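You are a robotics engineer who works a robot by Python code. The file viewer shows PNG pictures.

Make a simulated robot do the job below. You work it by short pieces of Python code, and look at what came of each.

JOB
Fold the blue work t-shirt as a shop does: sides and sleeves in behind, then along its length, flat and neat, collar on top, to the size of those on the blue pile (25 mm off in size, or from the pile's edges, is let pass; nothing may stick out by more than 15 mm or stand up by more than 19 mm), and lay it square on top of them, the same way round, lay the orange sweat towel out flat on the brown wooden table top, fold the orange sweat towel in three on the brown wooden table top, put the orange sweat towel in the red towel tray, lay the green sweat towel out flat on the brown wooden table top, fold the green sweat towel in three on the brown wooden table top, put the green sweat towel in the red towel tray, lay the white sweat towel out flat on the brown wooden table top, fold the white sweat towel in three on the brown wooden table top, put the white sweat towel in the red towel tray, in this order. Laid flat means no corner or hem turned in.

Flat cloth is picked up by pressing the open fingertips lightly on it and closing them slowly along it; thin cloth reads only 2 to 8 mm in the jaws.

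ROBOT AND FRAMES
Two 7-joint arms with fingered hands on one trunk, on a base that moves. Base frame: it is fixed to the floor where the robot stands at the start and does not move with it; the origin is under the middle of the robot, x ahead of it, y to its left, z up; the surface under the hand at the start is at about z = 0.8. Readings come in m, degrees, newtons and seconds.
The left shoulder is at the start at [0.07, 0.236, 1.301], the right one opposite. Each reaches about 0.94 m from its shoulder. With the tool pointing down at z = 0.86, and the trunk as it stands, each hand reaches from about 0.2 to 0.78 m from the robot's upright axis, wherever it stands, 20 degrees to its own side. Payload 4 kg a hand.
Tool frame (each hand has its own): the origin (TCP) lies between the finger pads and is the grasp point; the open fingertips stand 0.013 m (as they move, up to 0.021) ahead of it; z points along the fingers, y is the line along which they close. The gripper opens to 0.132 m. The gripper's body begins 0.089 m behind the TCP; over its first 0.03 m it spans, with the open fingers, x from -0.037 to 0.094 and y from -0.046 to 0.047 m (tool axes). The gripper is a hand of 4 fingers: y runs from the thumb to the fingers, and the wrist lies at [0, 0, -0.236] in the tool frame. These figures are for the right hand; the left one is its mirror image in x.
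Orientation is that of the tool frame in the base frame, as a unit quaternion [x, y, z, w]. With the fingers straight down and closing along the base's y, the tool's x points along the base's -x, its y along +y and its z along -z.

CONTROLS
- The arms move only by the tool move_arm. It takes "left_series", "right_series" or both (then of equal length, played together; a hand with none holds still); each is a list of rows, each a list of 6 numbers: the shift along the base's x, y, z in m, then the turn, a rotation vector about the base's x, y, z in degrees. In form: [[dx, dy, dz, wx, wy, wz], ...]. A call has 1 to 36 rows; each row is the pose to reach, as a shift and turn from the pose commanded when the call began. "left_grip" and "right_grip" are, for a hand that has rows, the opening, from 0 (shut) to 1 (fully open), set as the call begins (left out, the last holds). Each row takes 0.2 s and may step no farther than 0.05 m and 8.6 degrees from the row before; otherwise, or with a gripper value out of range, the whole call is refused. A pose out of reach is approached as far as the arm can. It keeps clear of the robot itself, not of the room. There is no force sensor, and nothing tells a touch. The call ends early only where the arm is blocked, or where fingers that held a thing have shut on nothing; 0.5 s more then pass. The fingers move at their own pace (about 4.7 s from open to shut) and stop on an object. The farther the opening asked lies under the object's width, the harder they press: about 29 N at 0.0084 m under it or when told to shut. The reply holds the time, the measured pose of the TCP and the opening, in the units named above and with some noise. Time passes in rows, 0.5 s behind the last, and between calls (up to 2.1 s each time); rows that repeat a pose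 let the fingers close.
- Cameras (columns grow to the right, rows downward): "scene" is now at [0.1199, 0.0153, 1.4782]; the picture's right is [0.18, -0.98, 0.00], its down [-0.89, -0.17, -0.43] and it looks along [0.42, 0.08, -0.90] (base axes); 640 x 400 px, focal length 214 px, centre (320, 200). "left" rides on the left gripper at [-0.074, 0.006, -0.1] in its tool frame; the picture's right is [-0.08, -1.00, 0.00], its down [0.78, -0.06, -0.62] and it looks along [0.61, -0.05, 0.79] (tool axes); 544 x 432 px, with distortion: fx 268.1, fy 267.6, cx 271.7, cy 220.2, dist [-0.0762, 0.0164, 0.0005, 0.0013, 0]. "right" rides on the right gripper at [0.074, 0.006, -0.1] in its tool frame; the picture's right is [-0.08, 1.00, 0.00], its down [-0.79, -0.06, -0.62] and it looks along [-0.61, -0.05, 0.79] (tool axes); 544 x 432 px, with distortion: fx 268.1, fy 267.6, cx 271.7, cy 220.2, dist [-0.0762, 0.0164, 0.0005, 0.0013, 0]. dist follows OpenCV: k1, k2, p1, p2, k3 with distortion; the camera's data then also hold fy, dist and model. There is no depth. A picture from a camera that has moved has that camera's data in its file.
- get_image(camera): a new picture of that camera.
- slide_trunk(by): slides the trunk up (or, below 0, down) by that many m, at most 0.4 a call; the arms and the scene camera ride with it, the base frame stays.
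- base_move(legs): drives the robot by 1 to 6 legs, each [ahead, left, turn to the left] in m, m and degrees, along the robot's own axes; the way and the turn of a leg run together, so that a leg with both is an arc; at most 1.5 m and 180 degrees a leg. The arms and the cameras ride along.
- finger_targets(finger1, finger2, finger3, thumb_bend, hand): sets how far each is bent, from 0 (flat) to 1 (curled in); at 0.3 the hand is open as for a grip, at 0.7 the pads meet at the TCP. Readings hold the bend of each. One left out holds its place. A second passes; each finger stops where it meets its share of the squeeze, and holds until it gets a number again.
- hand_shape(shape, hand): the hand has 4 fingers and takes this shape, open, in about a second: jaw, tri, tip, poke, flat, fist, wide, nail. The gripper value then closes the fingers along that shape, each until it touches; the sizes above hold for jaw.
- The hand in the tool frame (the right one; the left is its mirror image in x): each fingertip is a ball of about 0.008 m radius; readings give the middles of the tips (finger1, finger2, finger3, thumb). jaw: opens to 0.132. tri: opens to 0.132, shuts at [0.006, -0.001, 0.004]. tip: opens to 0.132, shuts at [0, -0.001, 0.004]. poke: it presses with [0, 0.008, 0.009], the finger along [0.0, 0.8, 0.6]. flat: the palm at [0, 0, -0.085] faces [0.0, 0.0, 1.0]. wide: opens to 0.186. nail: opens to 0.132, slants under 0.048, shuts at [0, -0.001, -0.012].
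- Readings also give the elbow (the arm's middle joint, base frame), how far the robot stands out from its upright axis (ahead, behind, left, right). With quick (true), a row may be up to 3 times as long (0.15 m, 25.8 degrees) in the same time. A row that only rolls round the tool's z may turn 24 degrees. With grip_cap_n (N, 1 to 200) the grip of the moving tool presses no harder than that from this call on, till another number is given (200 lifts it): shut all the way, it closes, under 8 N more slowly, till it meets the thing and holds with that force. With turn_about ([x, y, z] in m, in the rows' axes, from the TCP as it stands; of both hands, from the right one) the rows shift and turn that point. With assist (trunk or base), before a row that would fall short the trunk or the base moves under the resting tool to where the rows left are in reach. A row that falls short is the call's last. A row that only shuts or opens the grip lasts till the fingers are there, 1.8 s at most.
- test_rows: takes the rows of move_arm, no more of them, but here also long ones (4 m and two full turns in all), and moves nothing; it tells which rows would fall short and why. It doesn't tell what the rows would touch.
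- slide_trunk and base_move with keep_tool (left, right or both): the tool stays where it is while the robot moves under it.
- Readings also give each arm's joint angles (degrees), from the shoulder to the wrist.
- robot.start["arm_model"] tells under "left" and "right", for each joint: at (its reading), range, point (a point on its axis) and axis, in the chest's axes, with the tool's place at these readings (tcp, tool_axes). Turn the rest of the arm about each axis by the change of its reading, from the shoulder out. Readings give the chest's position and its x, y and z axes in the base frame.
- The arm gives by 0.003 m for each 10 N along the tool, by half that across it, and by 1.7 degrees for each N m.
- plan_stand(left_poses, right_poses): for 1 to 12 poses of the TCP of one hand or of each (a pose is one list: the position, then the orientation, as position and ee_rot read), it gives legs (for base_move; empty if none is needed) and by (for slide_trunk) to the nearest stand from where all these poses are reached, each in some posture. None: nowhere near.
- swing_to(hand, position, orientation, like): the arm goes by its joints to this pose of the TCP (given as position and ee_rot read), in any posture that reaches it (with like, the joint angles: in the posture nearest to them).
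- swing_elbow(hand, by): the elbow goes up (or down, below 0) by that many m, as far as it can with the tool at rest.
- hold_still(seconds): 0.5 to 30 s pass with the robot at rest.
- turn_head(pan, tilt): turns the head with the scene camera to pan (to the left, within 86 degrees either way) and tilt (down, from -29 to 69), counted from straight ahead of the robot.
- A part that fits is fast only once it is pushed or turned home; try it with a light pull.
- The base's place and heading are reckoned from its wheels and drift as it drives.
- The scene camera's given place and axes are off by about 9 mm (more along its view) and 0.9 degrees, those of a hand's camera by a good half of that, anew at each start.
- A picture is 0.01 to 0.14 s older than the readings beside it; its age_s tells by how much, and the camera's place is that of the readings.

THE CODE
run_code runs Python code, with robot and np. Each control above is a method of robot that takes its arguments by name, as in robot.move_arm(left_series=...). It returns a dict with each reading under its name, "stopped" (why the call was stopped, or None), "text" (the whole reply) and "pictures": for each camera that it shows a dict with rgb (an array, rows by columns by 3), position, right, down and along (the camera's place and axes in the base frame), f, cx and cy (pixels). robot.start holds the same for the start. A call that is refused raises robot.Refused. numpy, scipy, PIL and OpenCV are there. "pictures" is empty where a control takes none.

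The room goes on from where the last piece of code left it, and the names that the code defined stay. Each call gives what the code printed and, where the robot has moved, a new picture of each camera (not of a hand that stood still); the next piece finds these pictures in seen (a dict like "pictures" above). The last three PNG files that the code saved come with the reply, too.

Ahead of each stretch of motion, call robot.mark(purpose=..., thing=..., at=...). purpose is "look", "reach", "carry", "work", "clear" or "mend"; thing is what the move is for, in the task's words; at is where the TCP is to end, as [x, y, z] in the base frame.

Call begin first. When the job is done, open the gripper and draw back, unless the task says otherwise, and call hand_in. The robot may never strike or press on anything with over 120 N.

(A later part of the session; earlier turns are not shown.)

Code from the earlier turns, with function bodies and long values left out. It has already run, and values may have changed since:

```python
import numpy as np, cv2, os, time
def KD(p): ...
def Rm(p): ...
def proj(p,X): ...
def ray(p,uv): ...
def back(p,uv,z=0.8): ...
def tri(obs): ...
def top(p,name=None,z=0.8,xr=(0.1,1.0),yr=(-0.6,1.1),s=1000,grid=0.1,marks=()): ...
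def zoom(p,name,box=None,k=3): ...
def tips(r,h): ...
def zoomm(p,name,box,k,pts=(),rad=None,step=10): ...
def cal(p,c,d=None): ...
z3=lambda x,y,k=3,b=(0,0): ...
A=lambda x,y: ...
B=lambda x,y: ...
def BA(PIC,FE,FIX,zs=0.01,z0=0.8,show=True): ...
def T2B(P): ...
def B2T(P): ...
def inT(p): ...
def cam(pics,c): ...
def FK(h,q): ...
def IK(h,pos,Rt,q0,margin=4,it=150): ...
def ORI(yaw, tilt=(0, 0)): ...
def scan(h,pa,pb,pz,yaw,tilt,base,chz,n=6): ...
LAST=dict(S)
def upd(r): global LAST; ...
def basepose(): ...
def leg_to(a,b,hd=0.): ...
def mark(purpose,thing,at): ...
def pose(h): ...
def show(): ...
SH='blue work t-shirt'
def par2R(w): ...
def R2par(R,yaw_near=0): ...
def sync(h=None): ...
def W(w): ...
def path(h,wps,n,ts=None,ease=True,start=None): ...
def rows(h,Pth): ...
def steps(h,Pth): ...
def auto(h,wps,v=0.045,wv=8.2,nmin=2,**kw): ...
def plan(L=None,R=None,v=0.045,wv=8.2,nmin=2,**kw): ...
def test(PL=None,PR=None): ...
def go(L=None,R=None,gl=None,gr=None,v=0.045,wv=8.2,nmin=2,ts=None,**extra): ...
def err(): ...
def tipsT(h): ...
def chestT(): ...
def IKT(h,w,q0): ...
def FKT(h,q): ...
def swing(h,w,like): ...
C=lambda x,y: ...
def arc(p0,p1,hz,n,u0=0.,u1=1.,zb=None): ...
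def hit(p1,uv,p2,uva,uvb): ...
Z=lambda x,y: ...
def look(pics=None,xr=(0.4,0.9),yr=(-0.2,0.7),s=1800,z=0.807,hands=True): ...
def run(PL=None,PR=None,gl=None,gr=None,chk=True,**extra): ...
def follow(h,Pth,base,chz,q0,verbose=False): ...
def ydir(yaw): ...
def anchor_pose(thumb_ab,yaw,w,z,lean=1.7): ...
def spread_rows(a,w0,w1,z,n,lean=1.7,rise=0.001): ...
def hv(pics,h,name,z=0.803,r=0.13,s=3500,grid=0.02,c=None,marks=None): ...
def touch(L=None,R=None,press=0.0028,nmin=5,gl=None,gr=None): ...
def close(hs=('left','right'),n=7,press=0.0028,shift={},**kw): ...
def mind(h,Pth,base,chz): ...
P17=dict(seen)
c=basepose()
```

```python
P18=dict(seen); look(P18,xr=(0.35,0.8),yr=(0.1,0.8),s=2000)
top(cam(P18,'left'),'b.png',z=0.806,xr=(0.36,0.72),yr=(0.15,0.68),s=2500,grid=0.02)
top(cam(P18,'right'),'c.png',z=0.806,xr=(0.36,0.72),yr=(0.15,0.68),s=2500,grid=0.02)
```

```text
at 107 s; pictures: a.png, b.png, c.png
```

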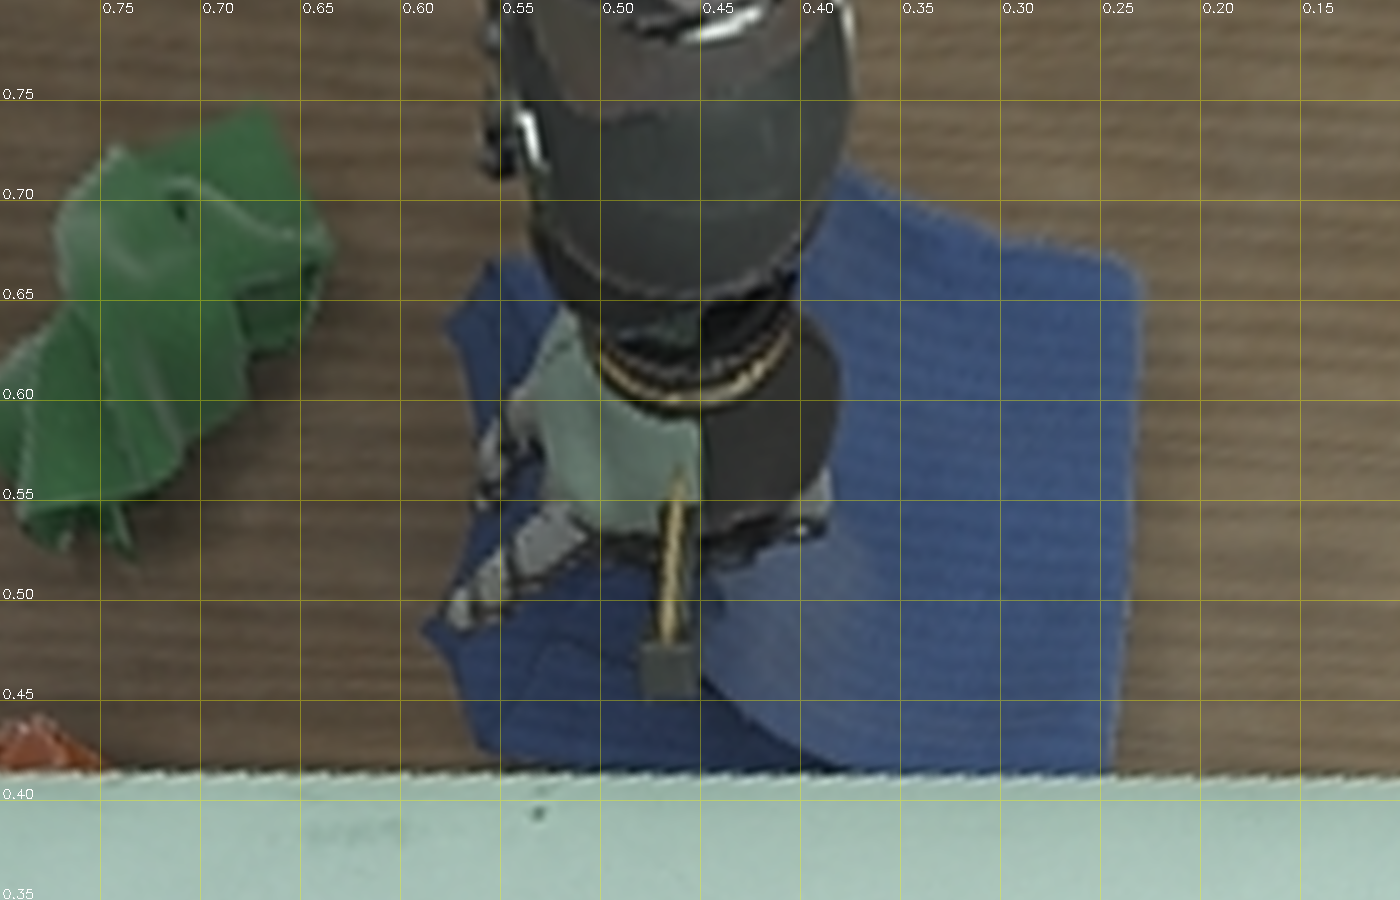

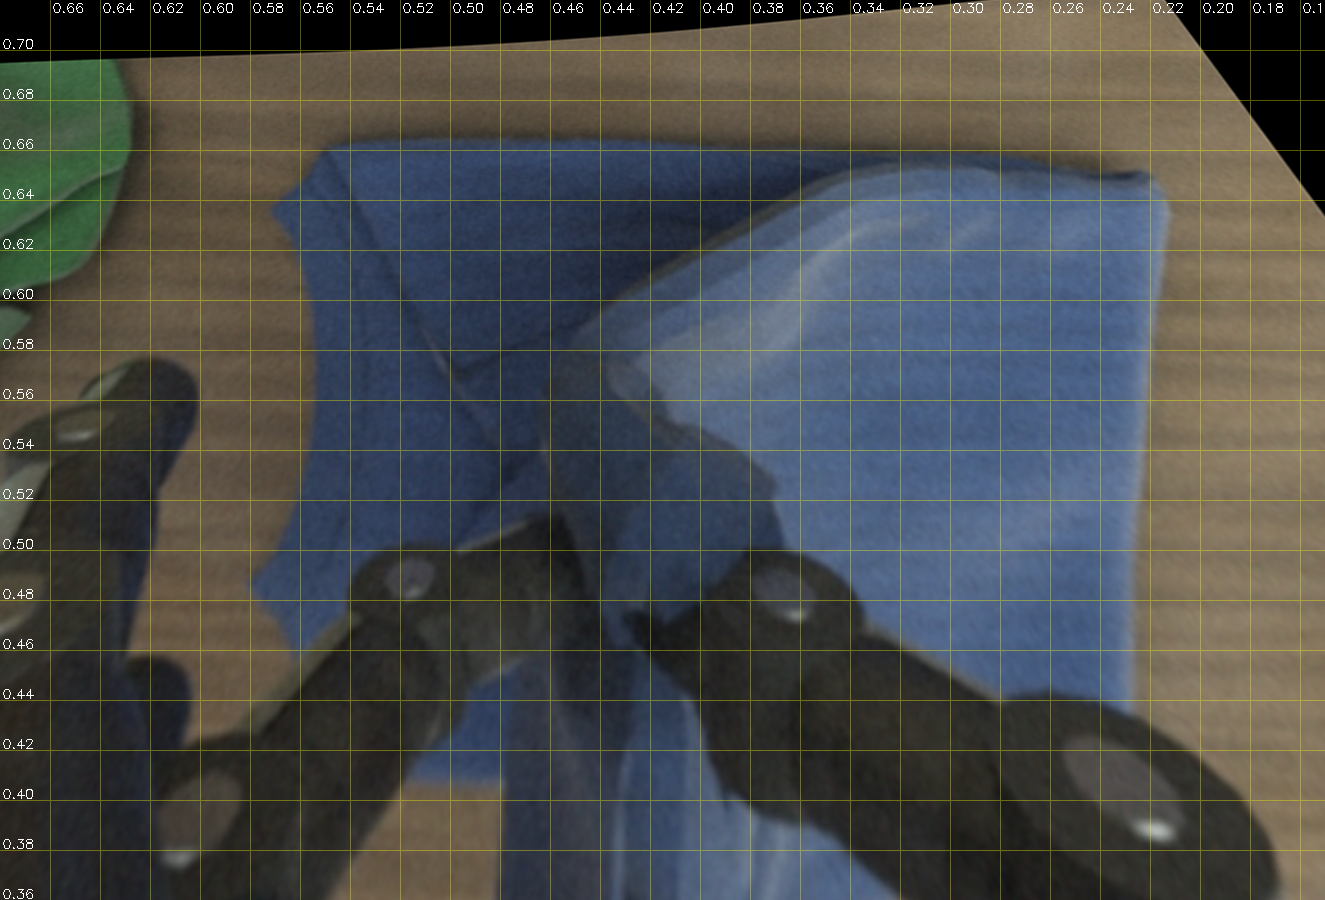

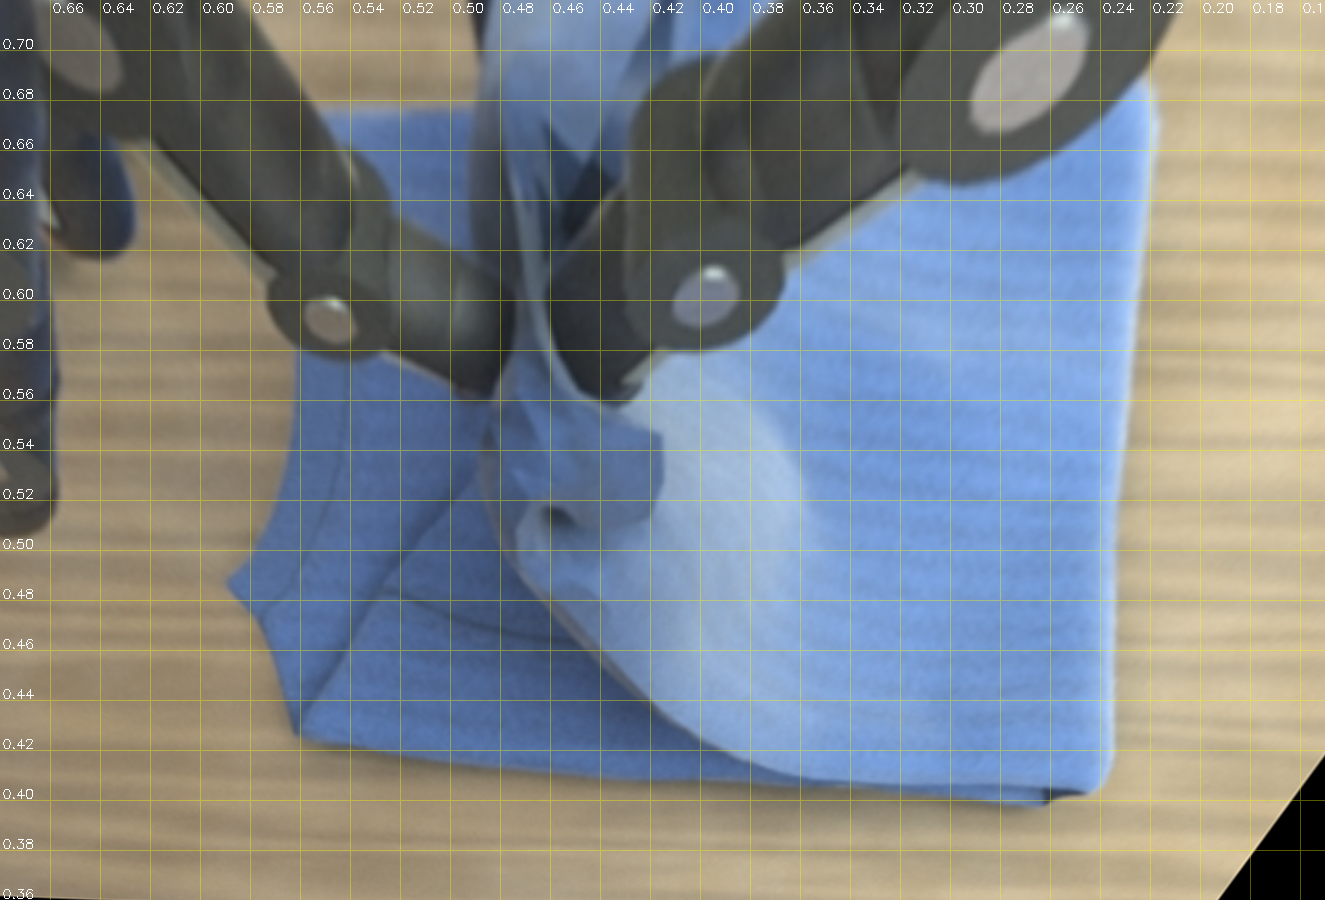

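```python
def both(b,z,t=0,ta=0):
    return [0.6164+0.0535*(b-0.4386)+0.002,b-0.0055,z,0,ta,t],[0.4497+0.0535*(b-0.4386)+0.002,b+0.0055,z,0,ta,t]
wp=[both(0.38,1.052),both(0.30,1.108),both(0.37,1.045),both(0.44,0.965,-5),both(0.485,0.90,-10),both(0.512,0.855,-12)]
ts=[0.17,0.38,0.56,0.74,0.88,1]
PL=path('left',[w[0] for w in wp],22,ts=ts); PR=path('right',[w[1] for w in wp],22,ts=ts); print(steps('left',PL))
test(PL,PR);
```

```text
(np.float64(0.036669492354816396), np.float64(1.9285428581072996))
22 rows: every row is in reach
left fingertips at the last pose, as now bent (base frame): [[0.5, 0.713, 0.835], [0.491, 0.649, 0.849], [0.455, 0.703, 0.835], [0.495, 0.632, 0.853]]
right fingertips at the last pose, as now bent (base frame): [[0.288, 0.685, 0.836], [0.325, 0.623, 0.848], [0.335, 0.686, 0.834], [0.329, 0.605, 0.854]]
at 108 s; pictures: scene
```

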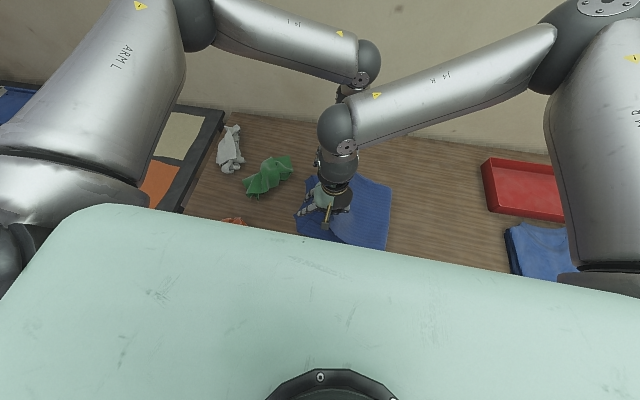

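```python
wp=[both(0.38,1.052),both(0.30,1.108),both(0.37,1.045),both(0.44,0.965,0),both(0.485,0.90,0),both(0.510,0.855,0)]
PL=path('left',[w[0] for w in wp],22,ts=ts); PR=path('right',[w[1] for w in wp],22,ts=ts)
run(PL,PR); err()
```

```text
left meas-cmd mm [0.7 1.8 0. ] deg [0. 0. 0.] w 0.008 bend [0.26, 0.66, 0.26, 0.7]
right meas-cmd mm [-0.4  2.5  0. ] deg [-0.4 -0.1  0. ] w 0.0095 bend [0.16, 0.65, 0.26, 0.7]
at 114 s; pictures: scene, right, left
```

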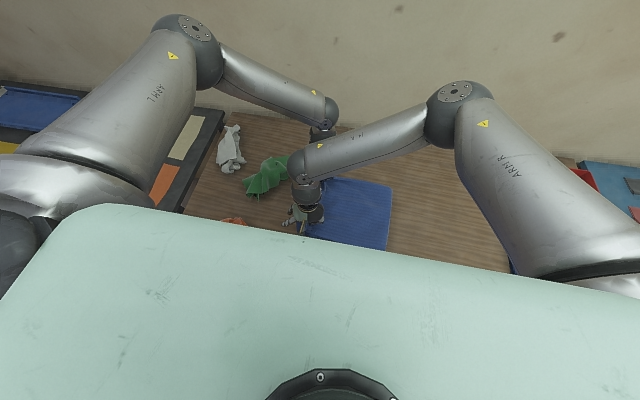

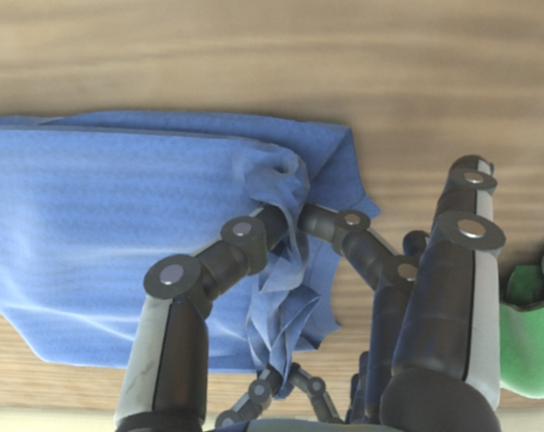

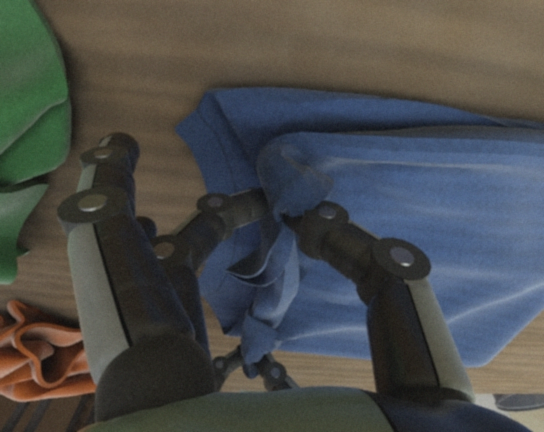

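```python
P19=dict(seen); look(P19,xr=(0.35,0.8),yr=(0.1,0.8),s=2000)
zoom(P19['left'],'b.png',(130,70,430,400),4); zoom(P19['right'],'c.png',(130,90,430,420),4)
```

```text
at 114 s; pictures: a.png, b.png, c.png
```

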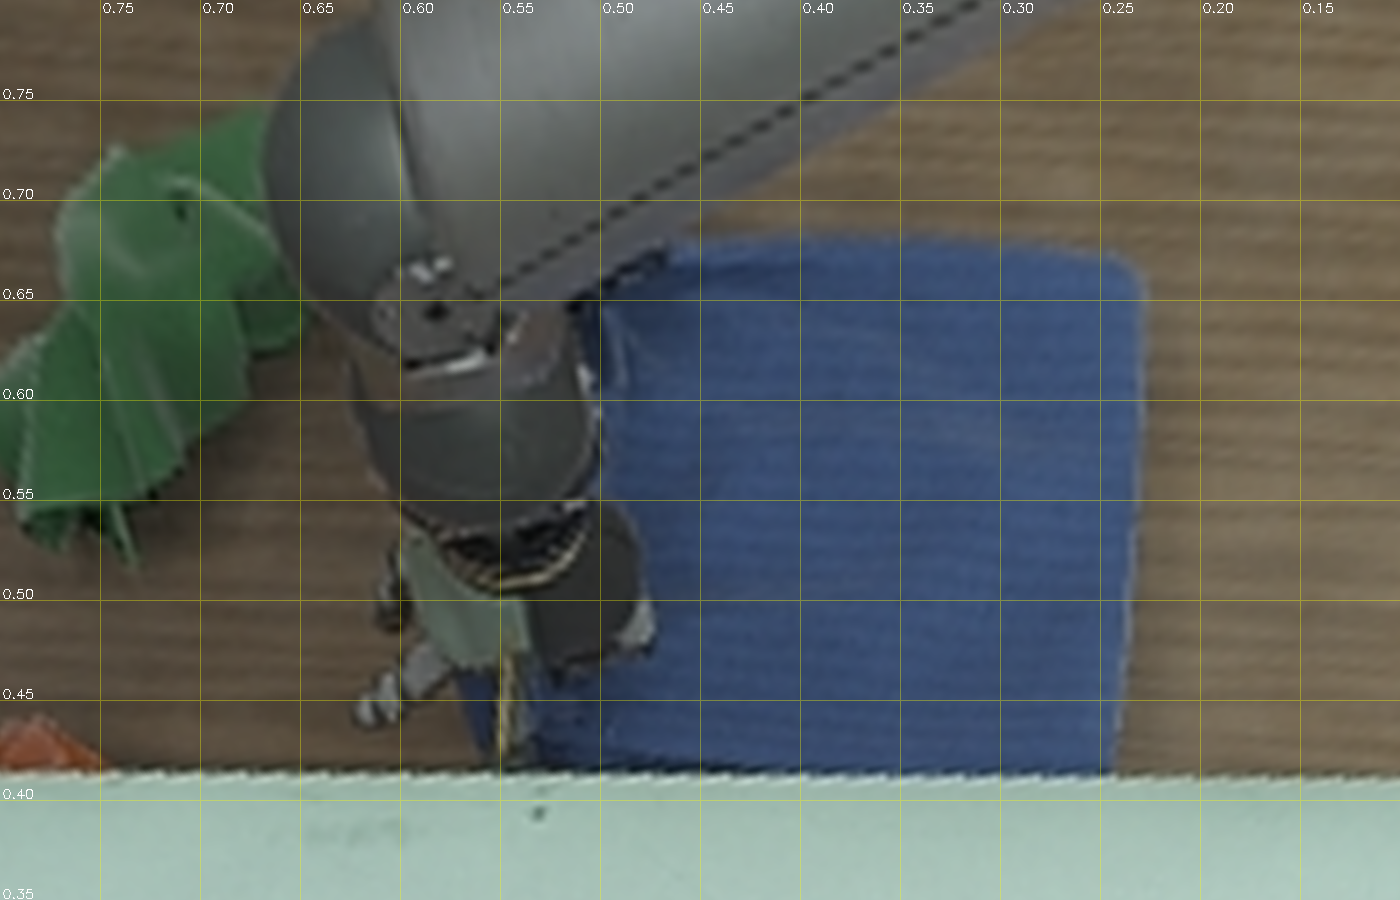

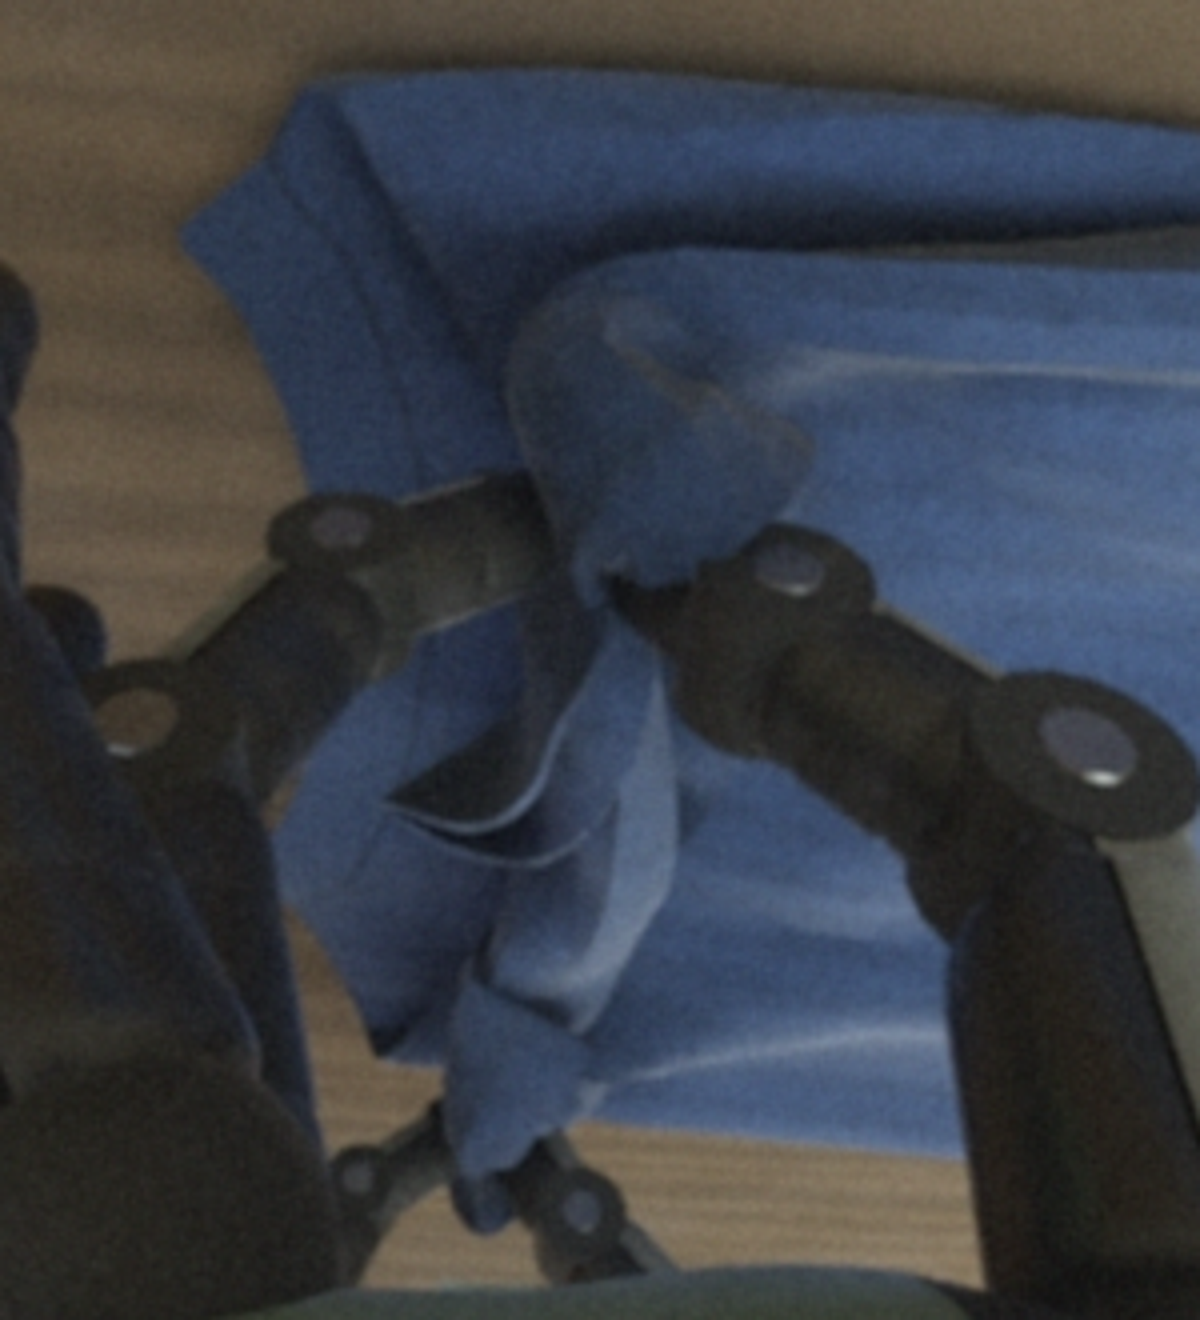

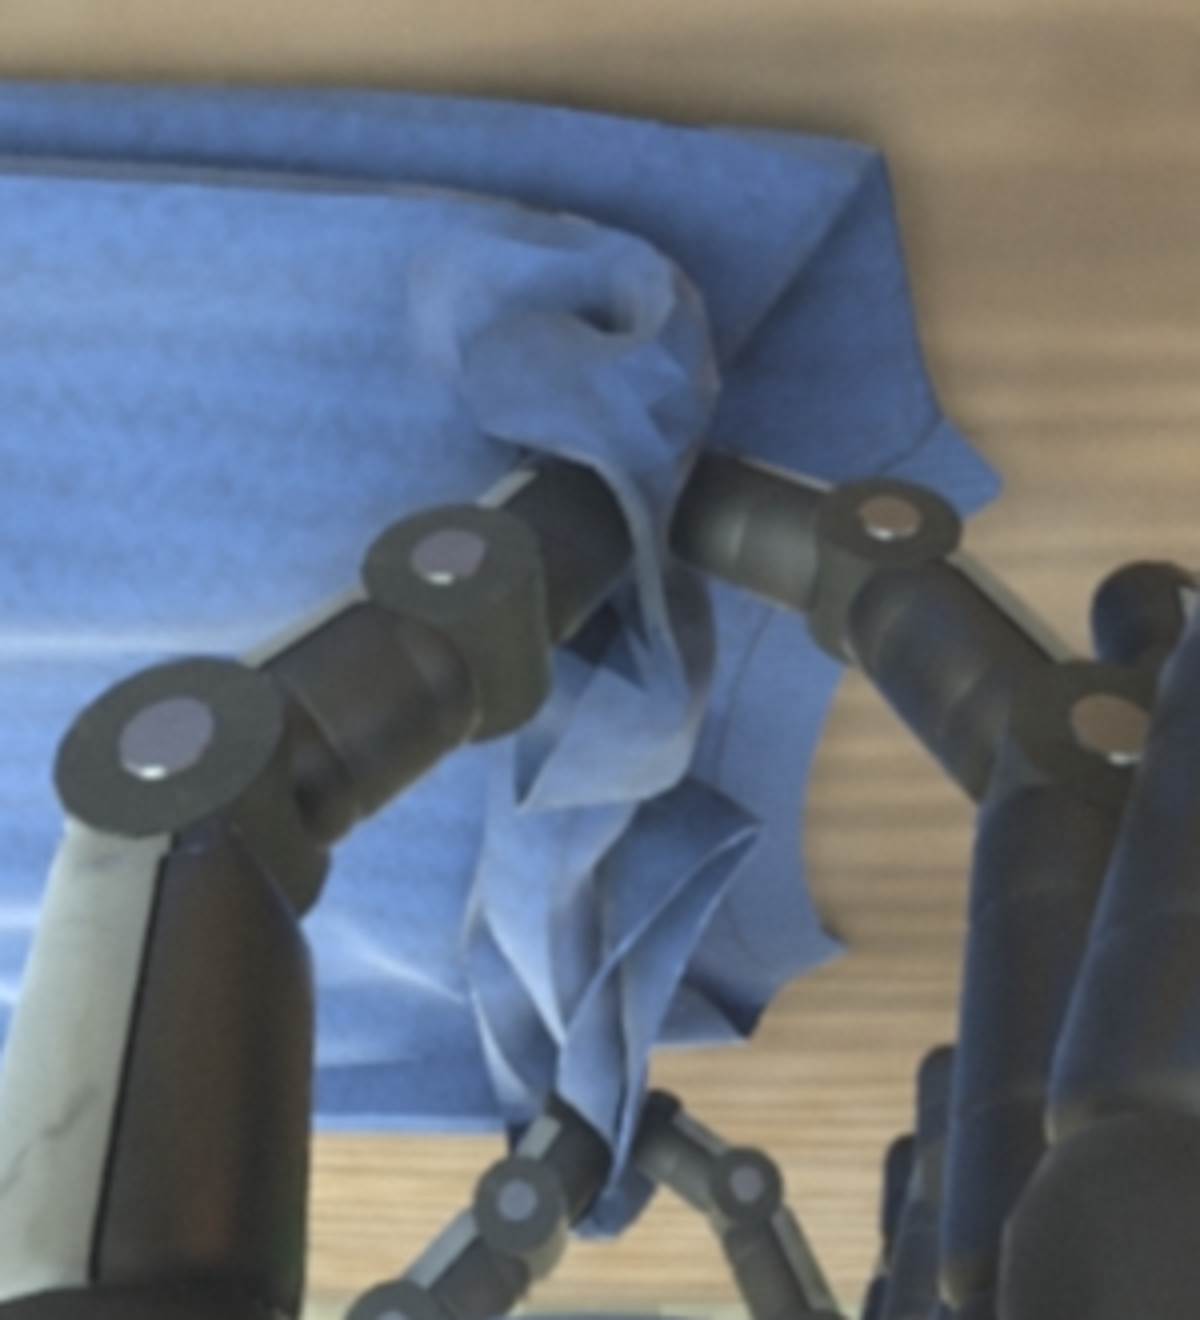

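```python
mark('clear',SH,[0.625,0.57,0.9])
l,r_=both(0.520,0.835,3); r_[2]+=0.003
go([l],[r_],nmin=3)
wp=[both(0.522,0.829,5),both(0.525,0.826,6),both(0.577,0.825,6),both(0.58,0.86,6),both(0.56,0.93,0)]
ts=[0.12,0.24,0.62,0.8,1]
PL=path('left',[w[0] for w in wp],18,ts=ts,ease=False); PR=path('right',[np.array(w[1])+[0,0,0.004,0,0,0] for w in wp],18,ts=ts,ease=False)
run(PL,PR,gl=0.024,gr=0.024); err()
```

```text
left meas-cmd mm [ 0.7  2.  -0.1] deg [ 0.1 -0.1  0. ] w 0.022 bend [0.01, 0.63, 0.0, 0.63]
right meas-cmd mm [-0.3  1.5  0.5] deg [-0.4 -0.2 -0.1] w 0.0238 bend [0.03, 0.63, 0.01, 0.62]
at 121 s; pictures: scene, right, left
```

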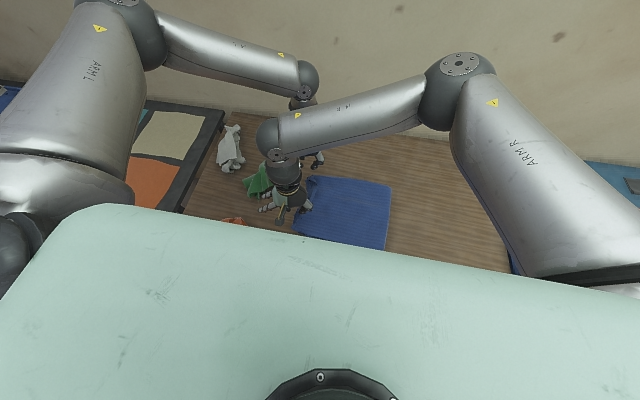

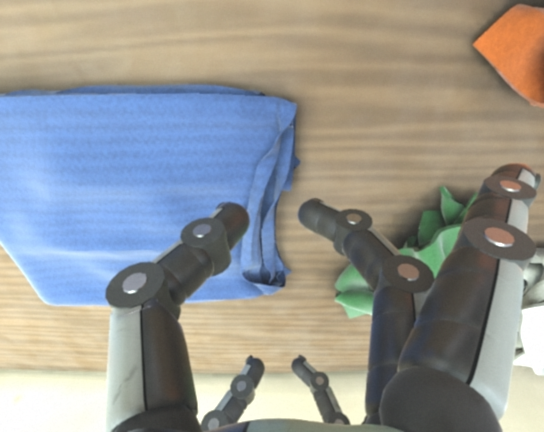

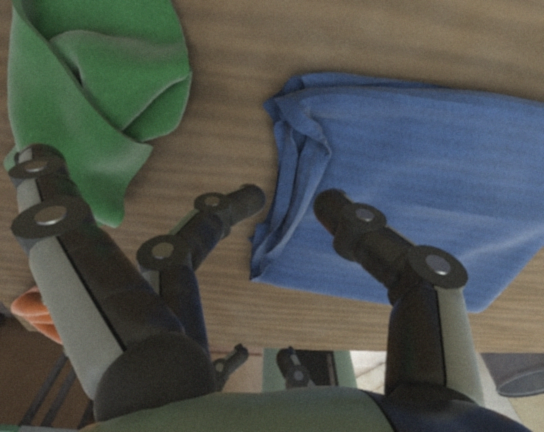

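```python
P20=dict(seen); look(P20,xr=(0.35,0.8),yr=(0.1,0.8),s=2000,z=0.815)
top(cam(P20,'left'),'b.png',z=0.82,xr=(0.38,0.70),yr=(0.38,0.68),s=3600,grid=0.02)
top(cam(P20,'right'),'c.png',z=0.82,xr=(0.38,0.70),yr=(0.38,0.68),s=3600,grid=0.02)
```

```text
at 121 s; pictures: a.png, b.png, c.png
```

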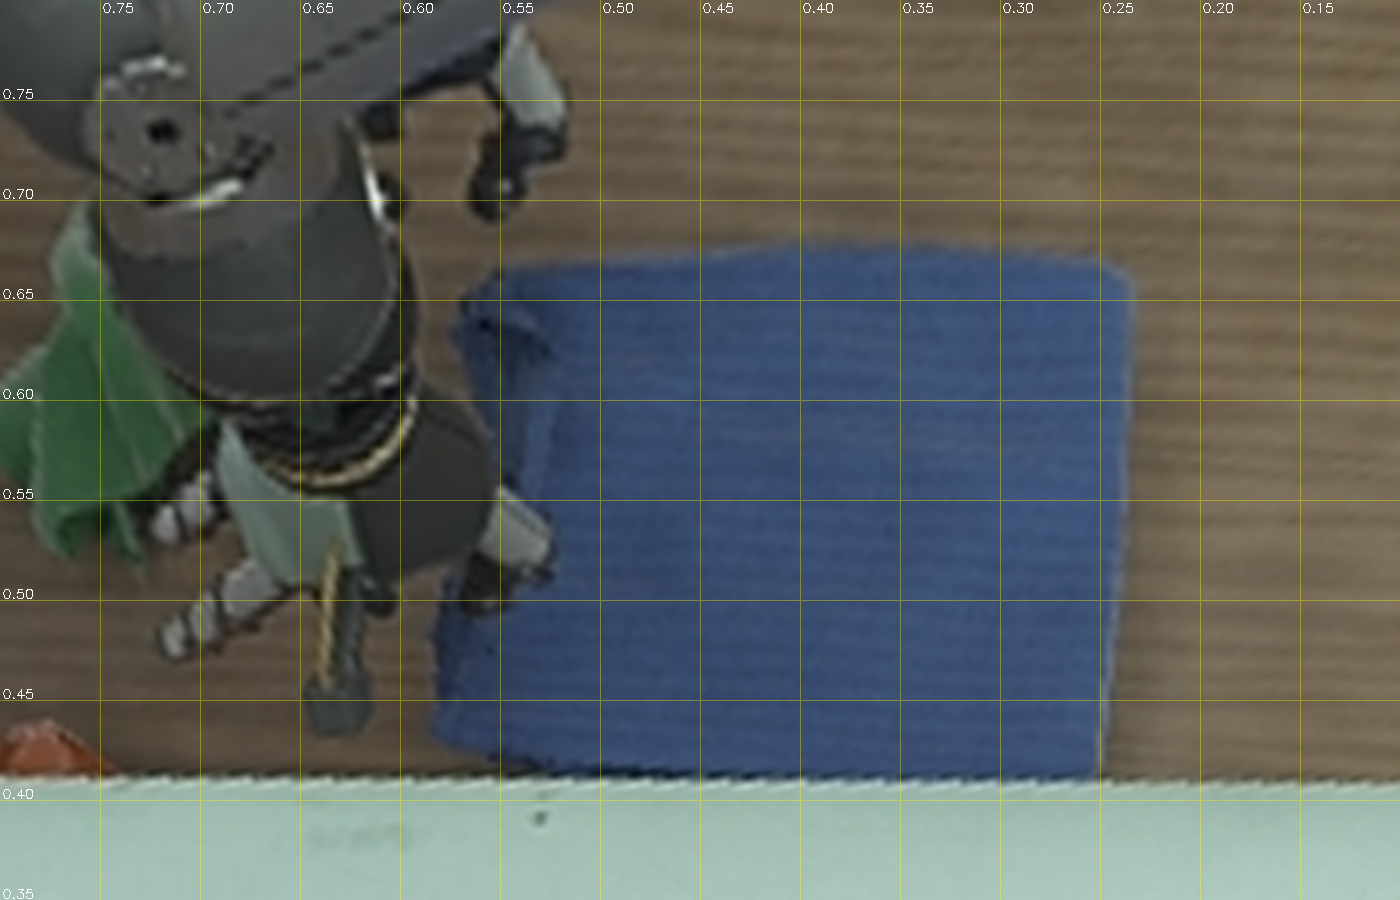

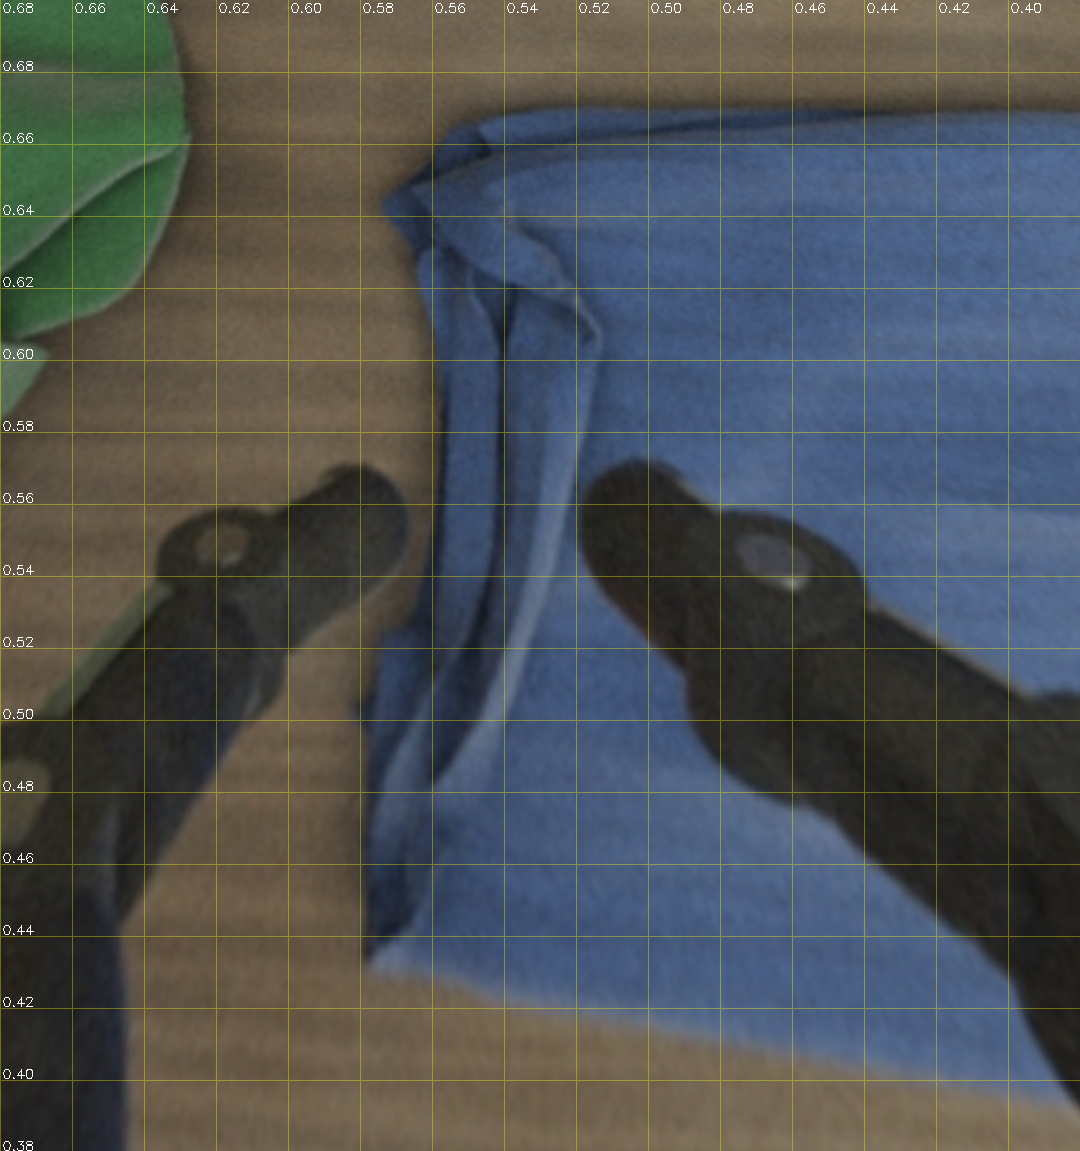

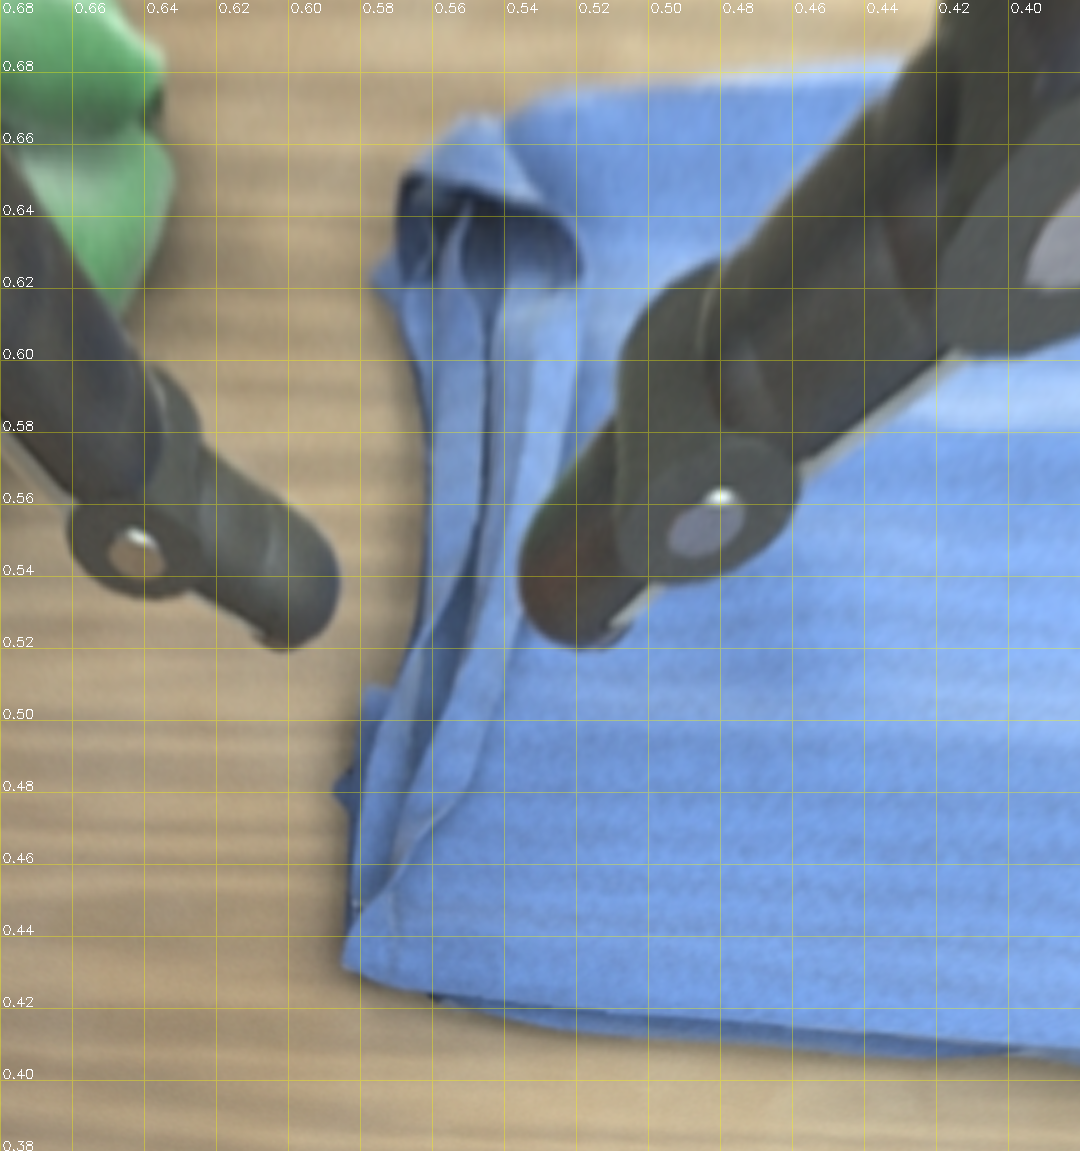

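```python
mark('mend',SH,[0.67,0.555,0.823])
go([[0.56,0.556,0.91,0,0,0],[0.475,0.562,0.86,0,0,0]],[[0.44,0.40,0.94,0,0,0],[0.435,0.27,0.92,0,0,0]],gl=0.004,gr=0.04,ts=[0.55,1],nmin=9)
Lw=[[0.478,0.561,0.8245,0,0,0],[0.53,0.551,0.8235,0,0,0],[0.60,0.543,0.823,0,0,0],[0.668,0.556,0.822,0,0,0],[0.675,0.555,0.86,0,0,0],[0.64,0.53,0.94,0,0,0]]
run(path('left',Lw,22,ts=[0.12,0.3,0.52,0.74,0.85,1],ease=False),None); err()
```

```text
left meas-cmd mm [-0.3  1.3 -0.6] deg [-0.2  0.  -0.1] w 0.0038 bend [0.02, 0.69, 0.0, 0.69]
right meas-cmd mm [-0.3  0.5 -0.1] deg [-0.2  0.1  0. ] w 0.0392 bend [0.03, 0.58, 0.01, 0.58]
at 129 s; pictures: scene, right, left
```

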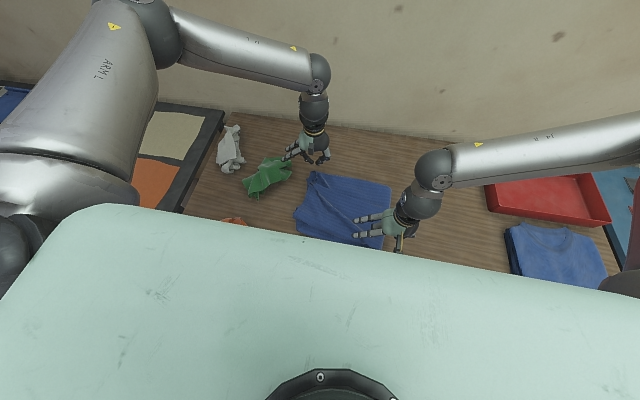

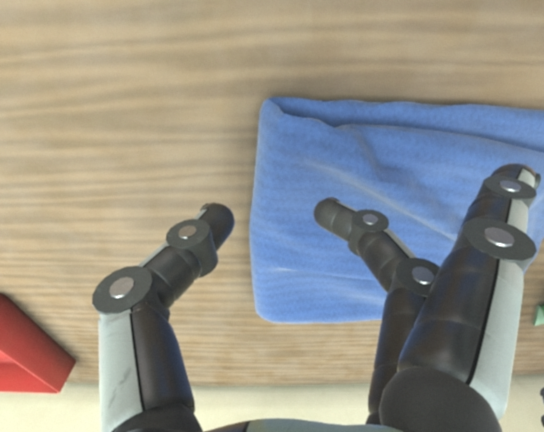

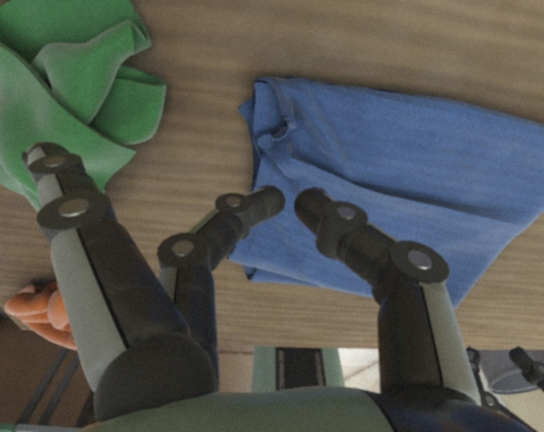

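```python
P21=dict(seen); look(P21,xr=(0.35,0.8),yr=(0.1,0.8),s=2000,z=0.815)
top(cam(P21,'left'),'b.png',z=0.818,xr=(0.36,0.71),yr=(0.22,0.66),s=3200,grid=0.02)
top(cam(P21,'right'),'c.png',z=0.818,xr=(0.36,0.71),yr=(0.20,0.64),s=3200,grid=0.02)
```

```text
at 129 s; pictures: a.png, b.png, c.png
```

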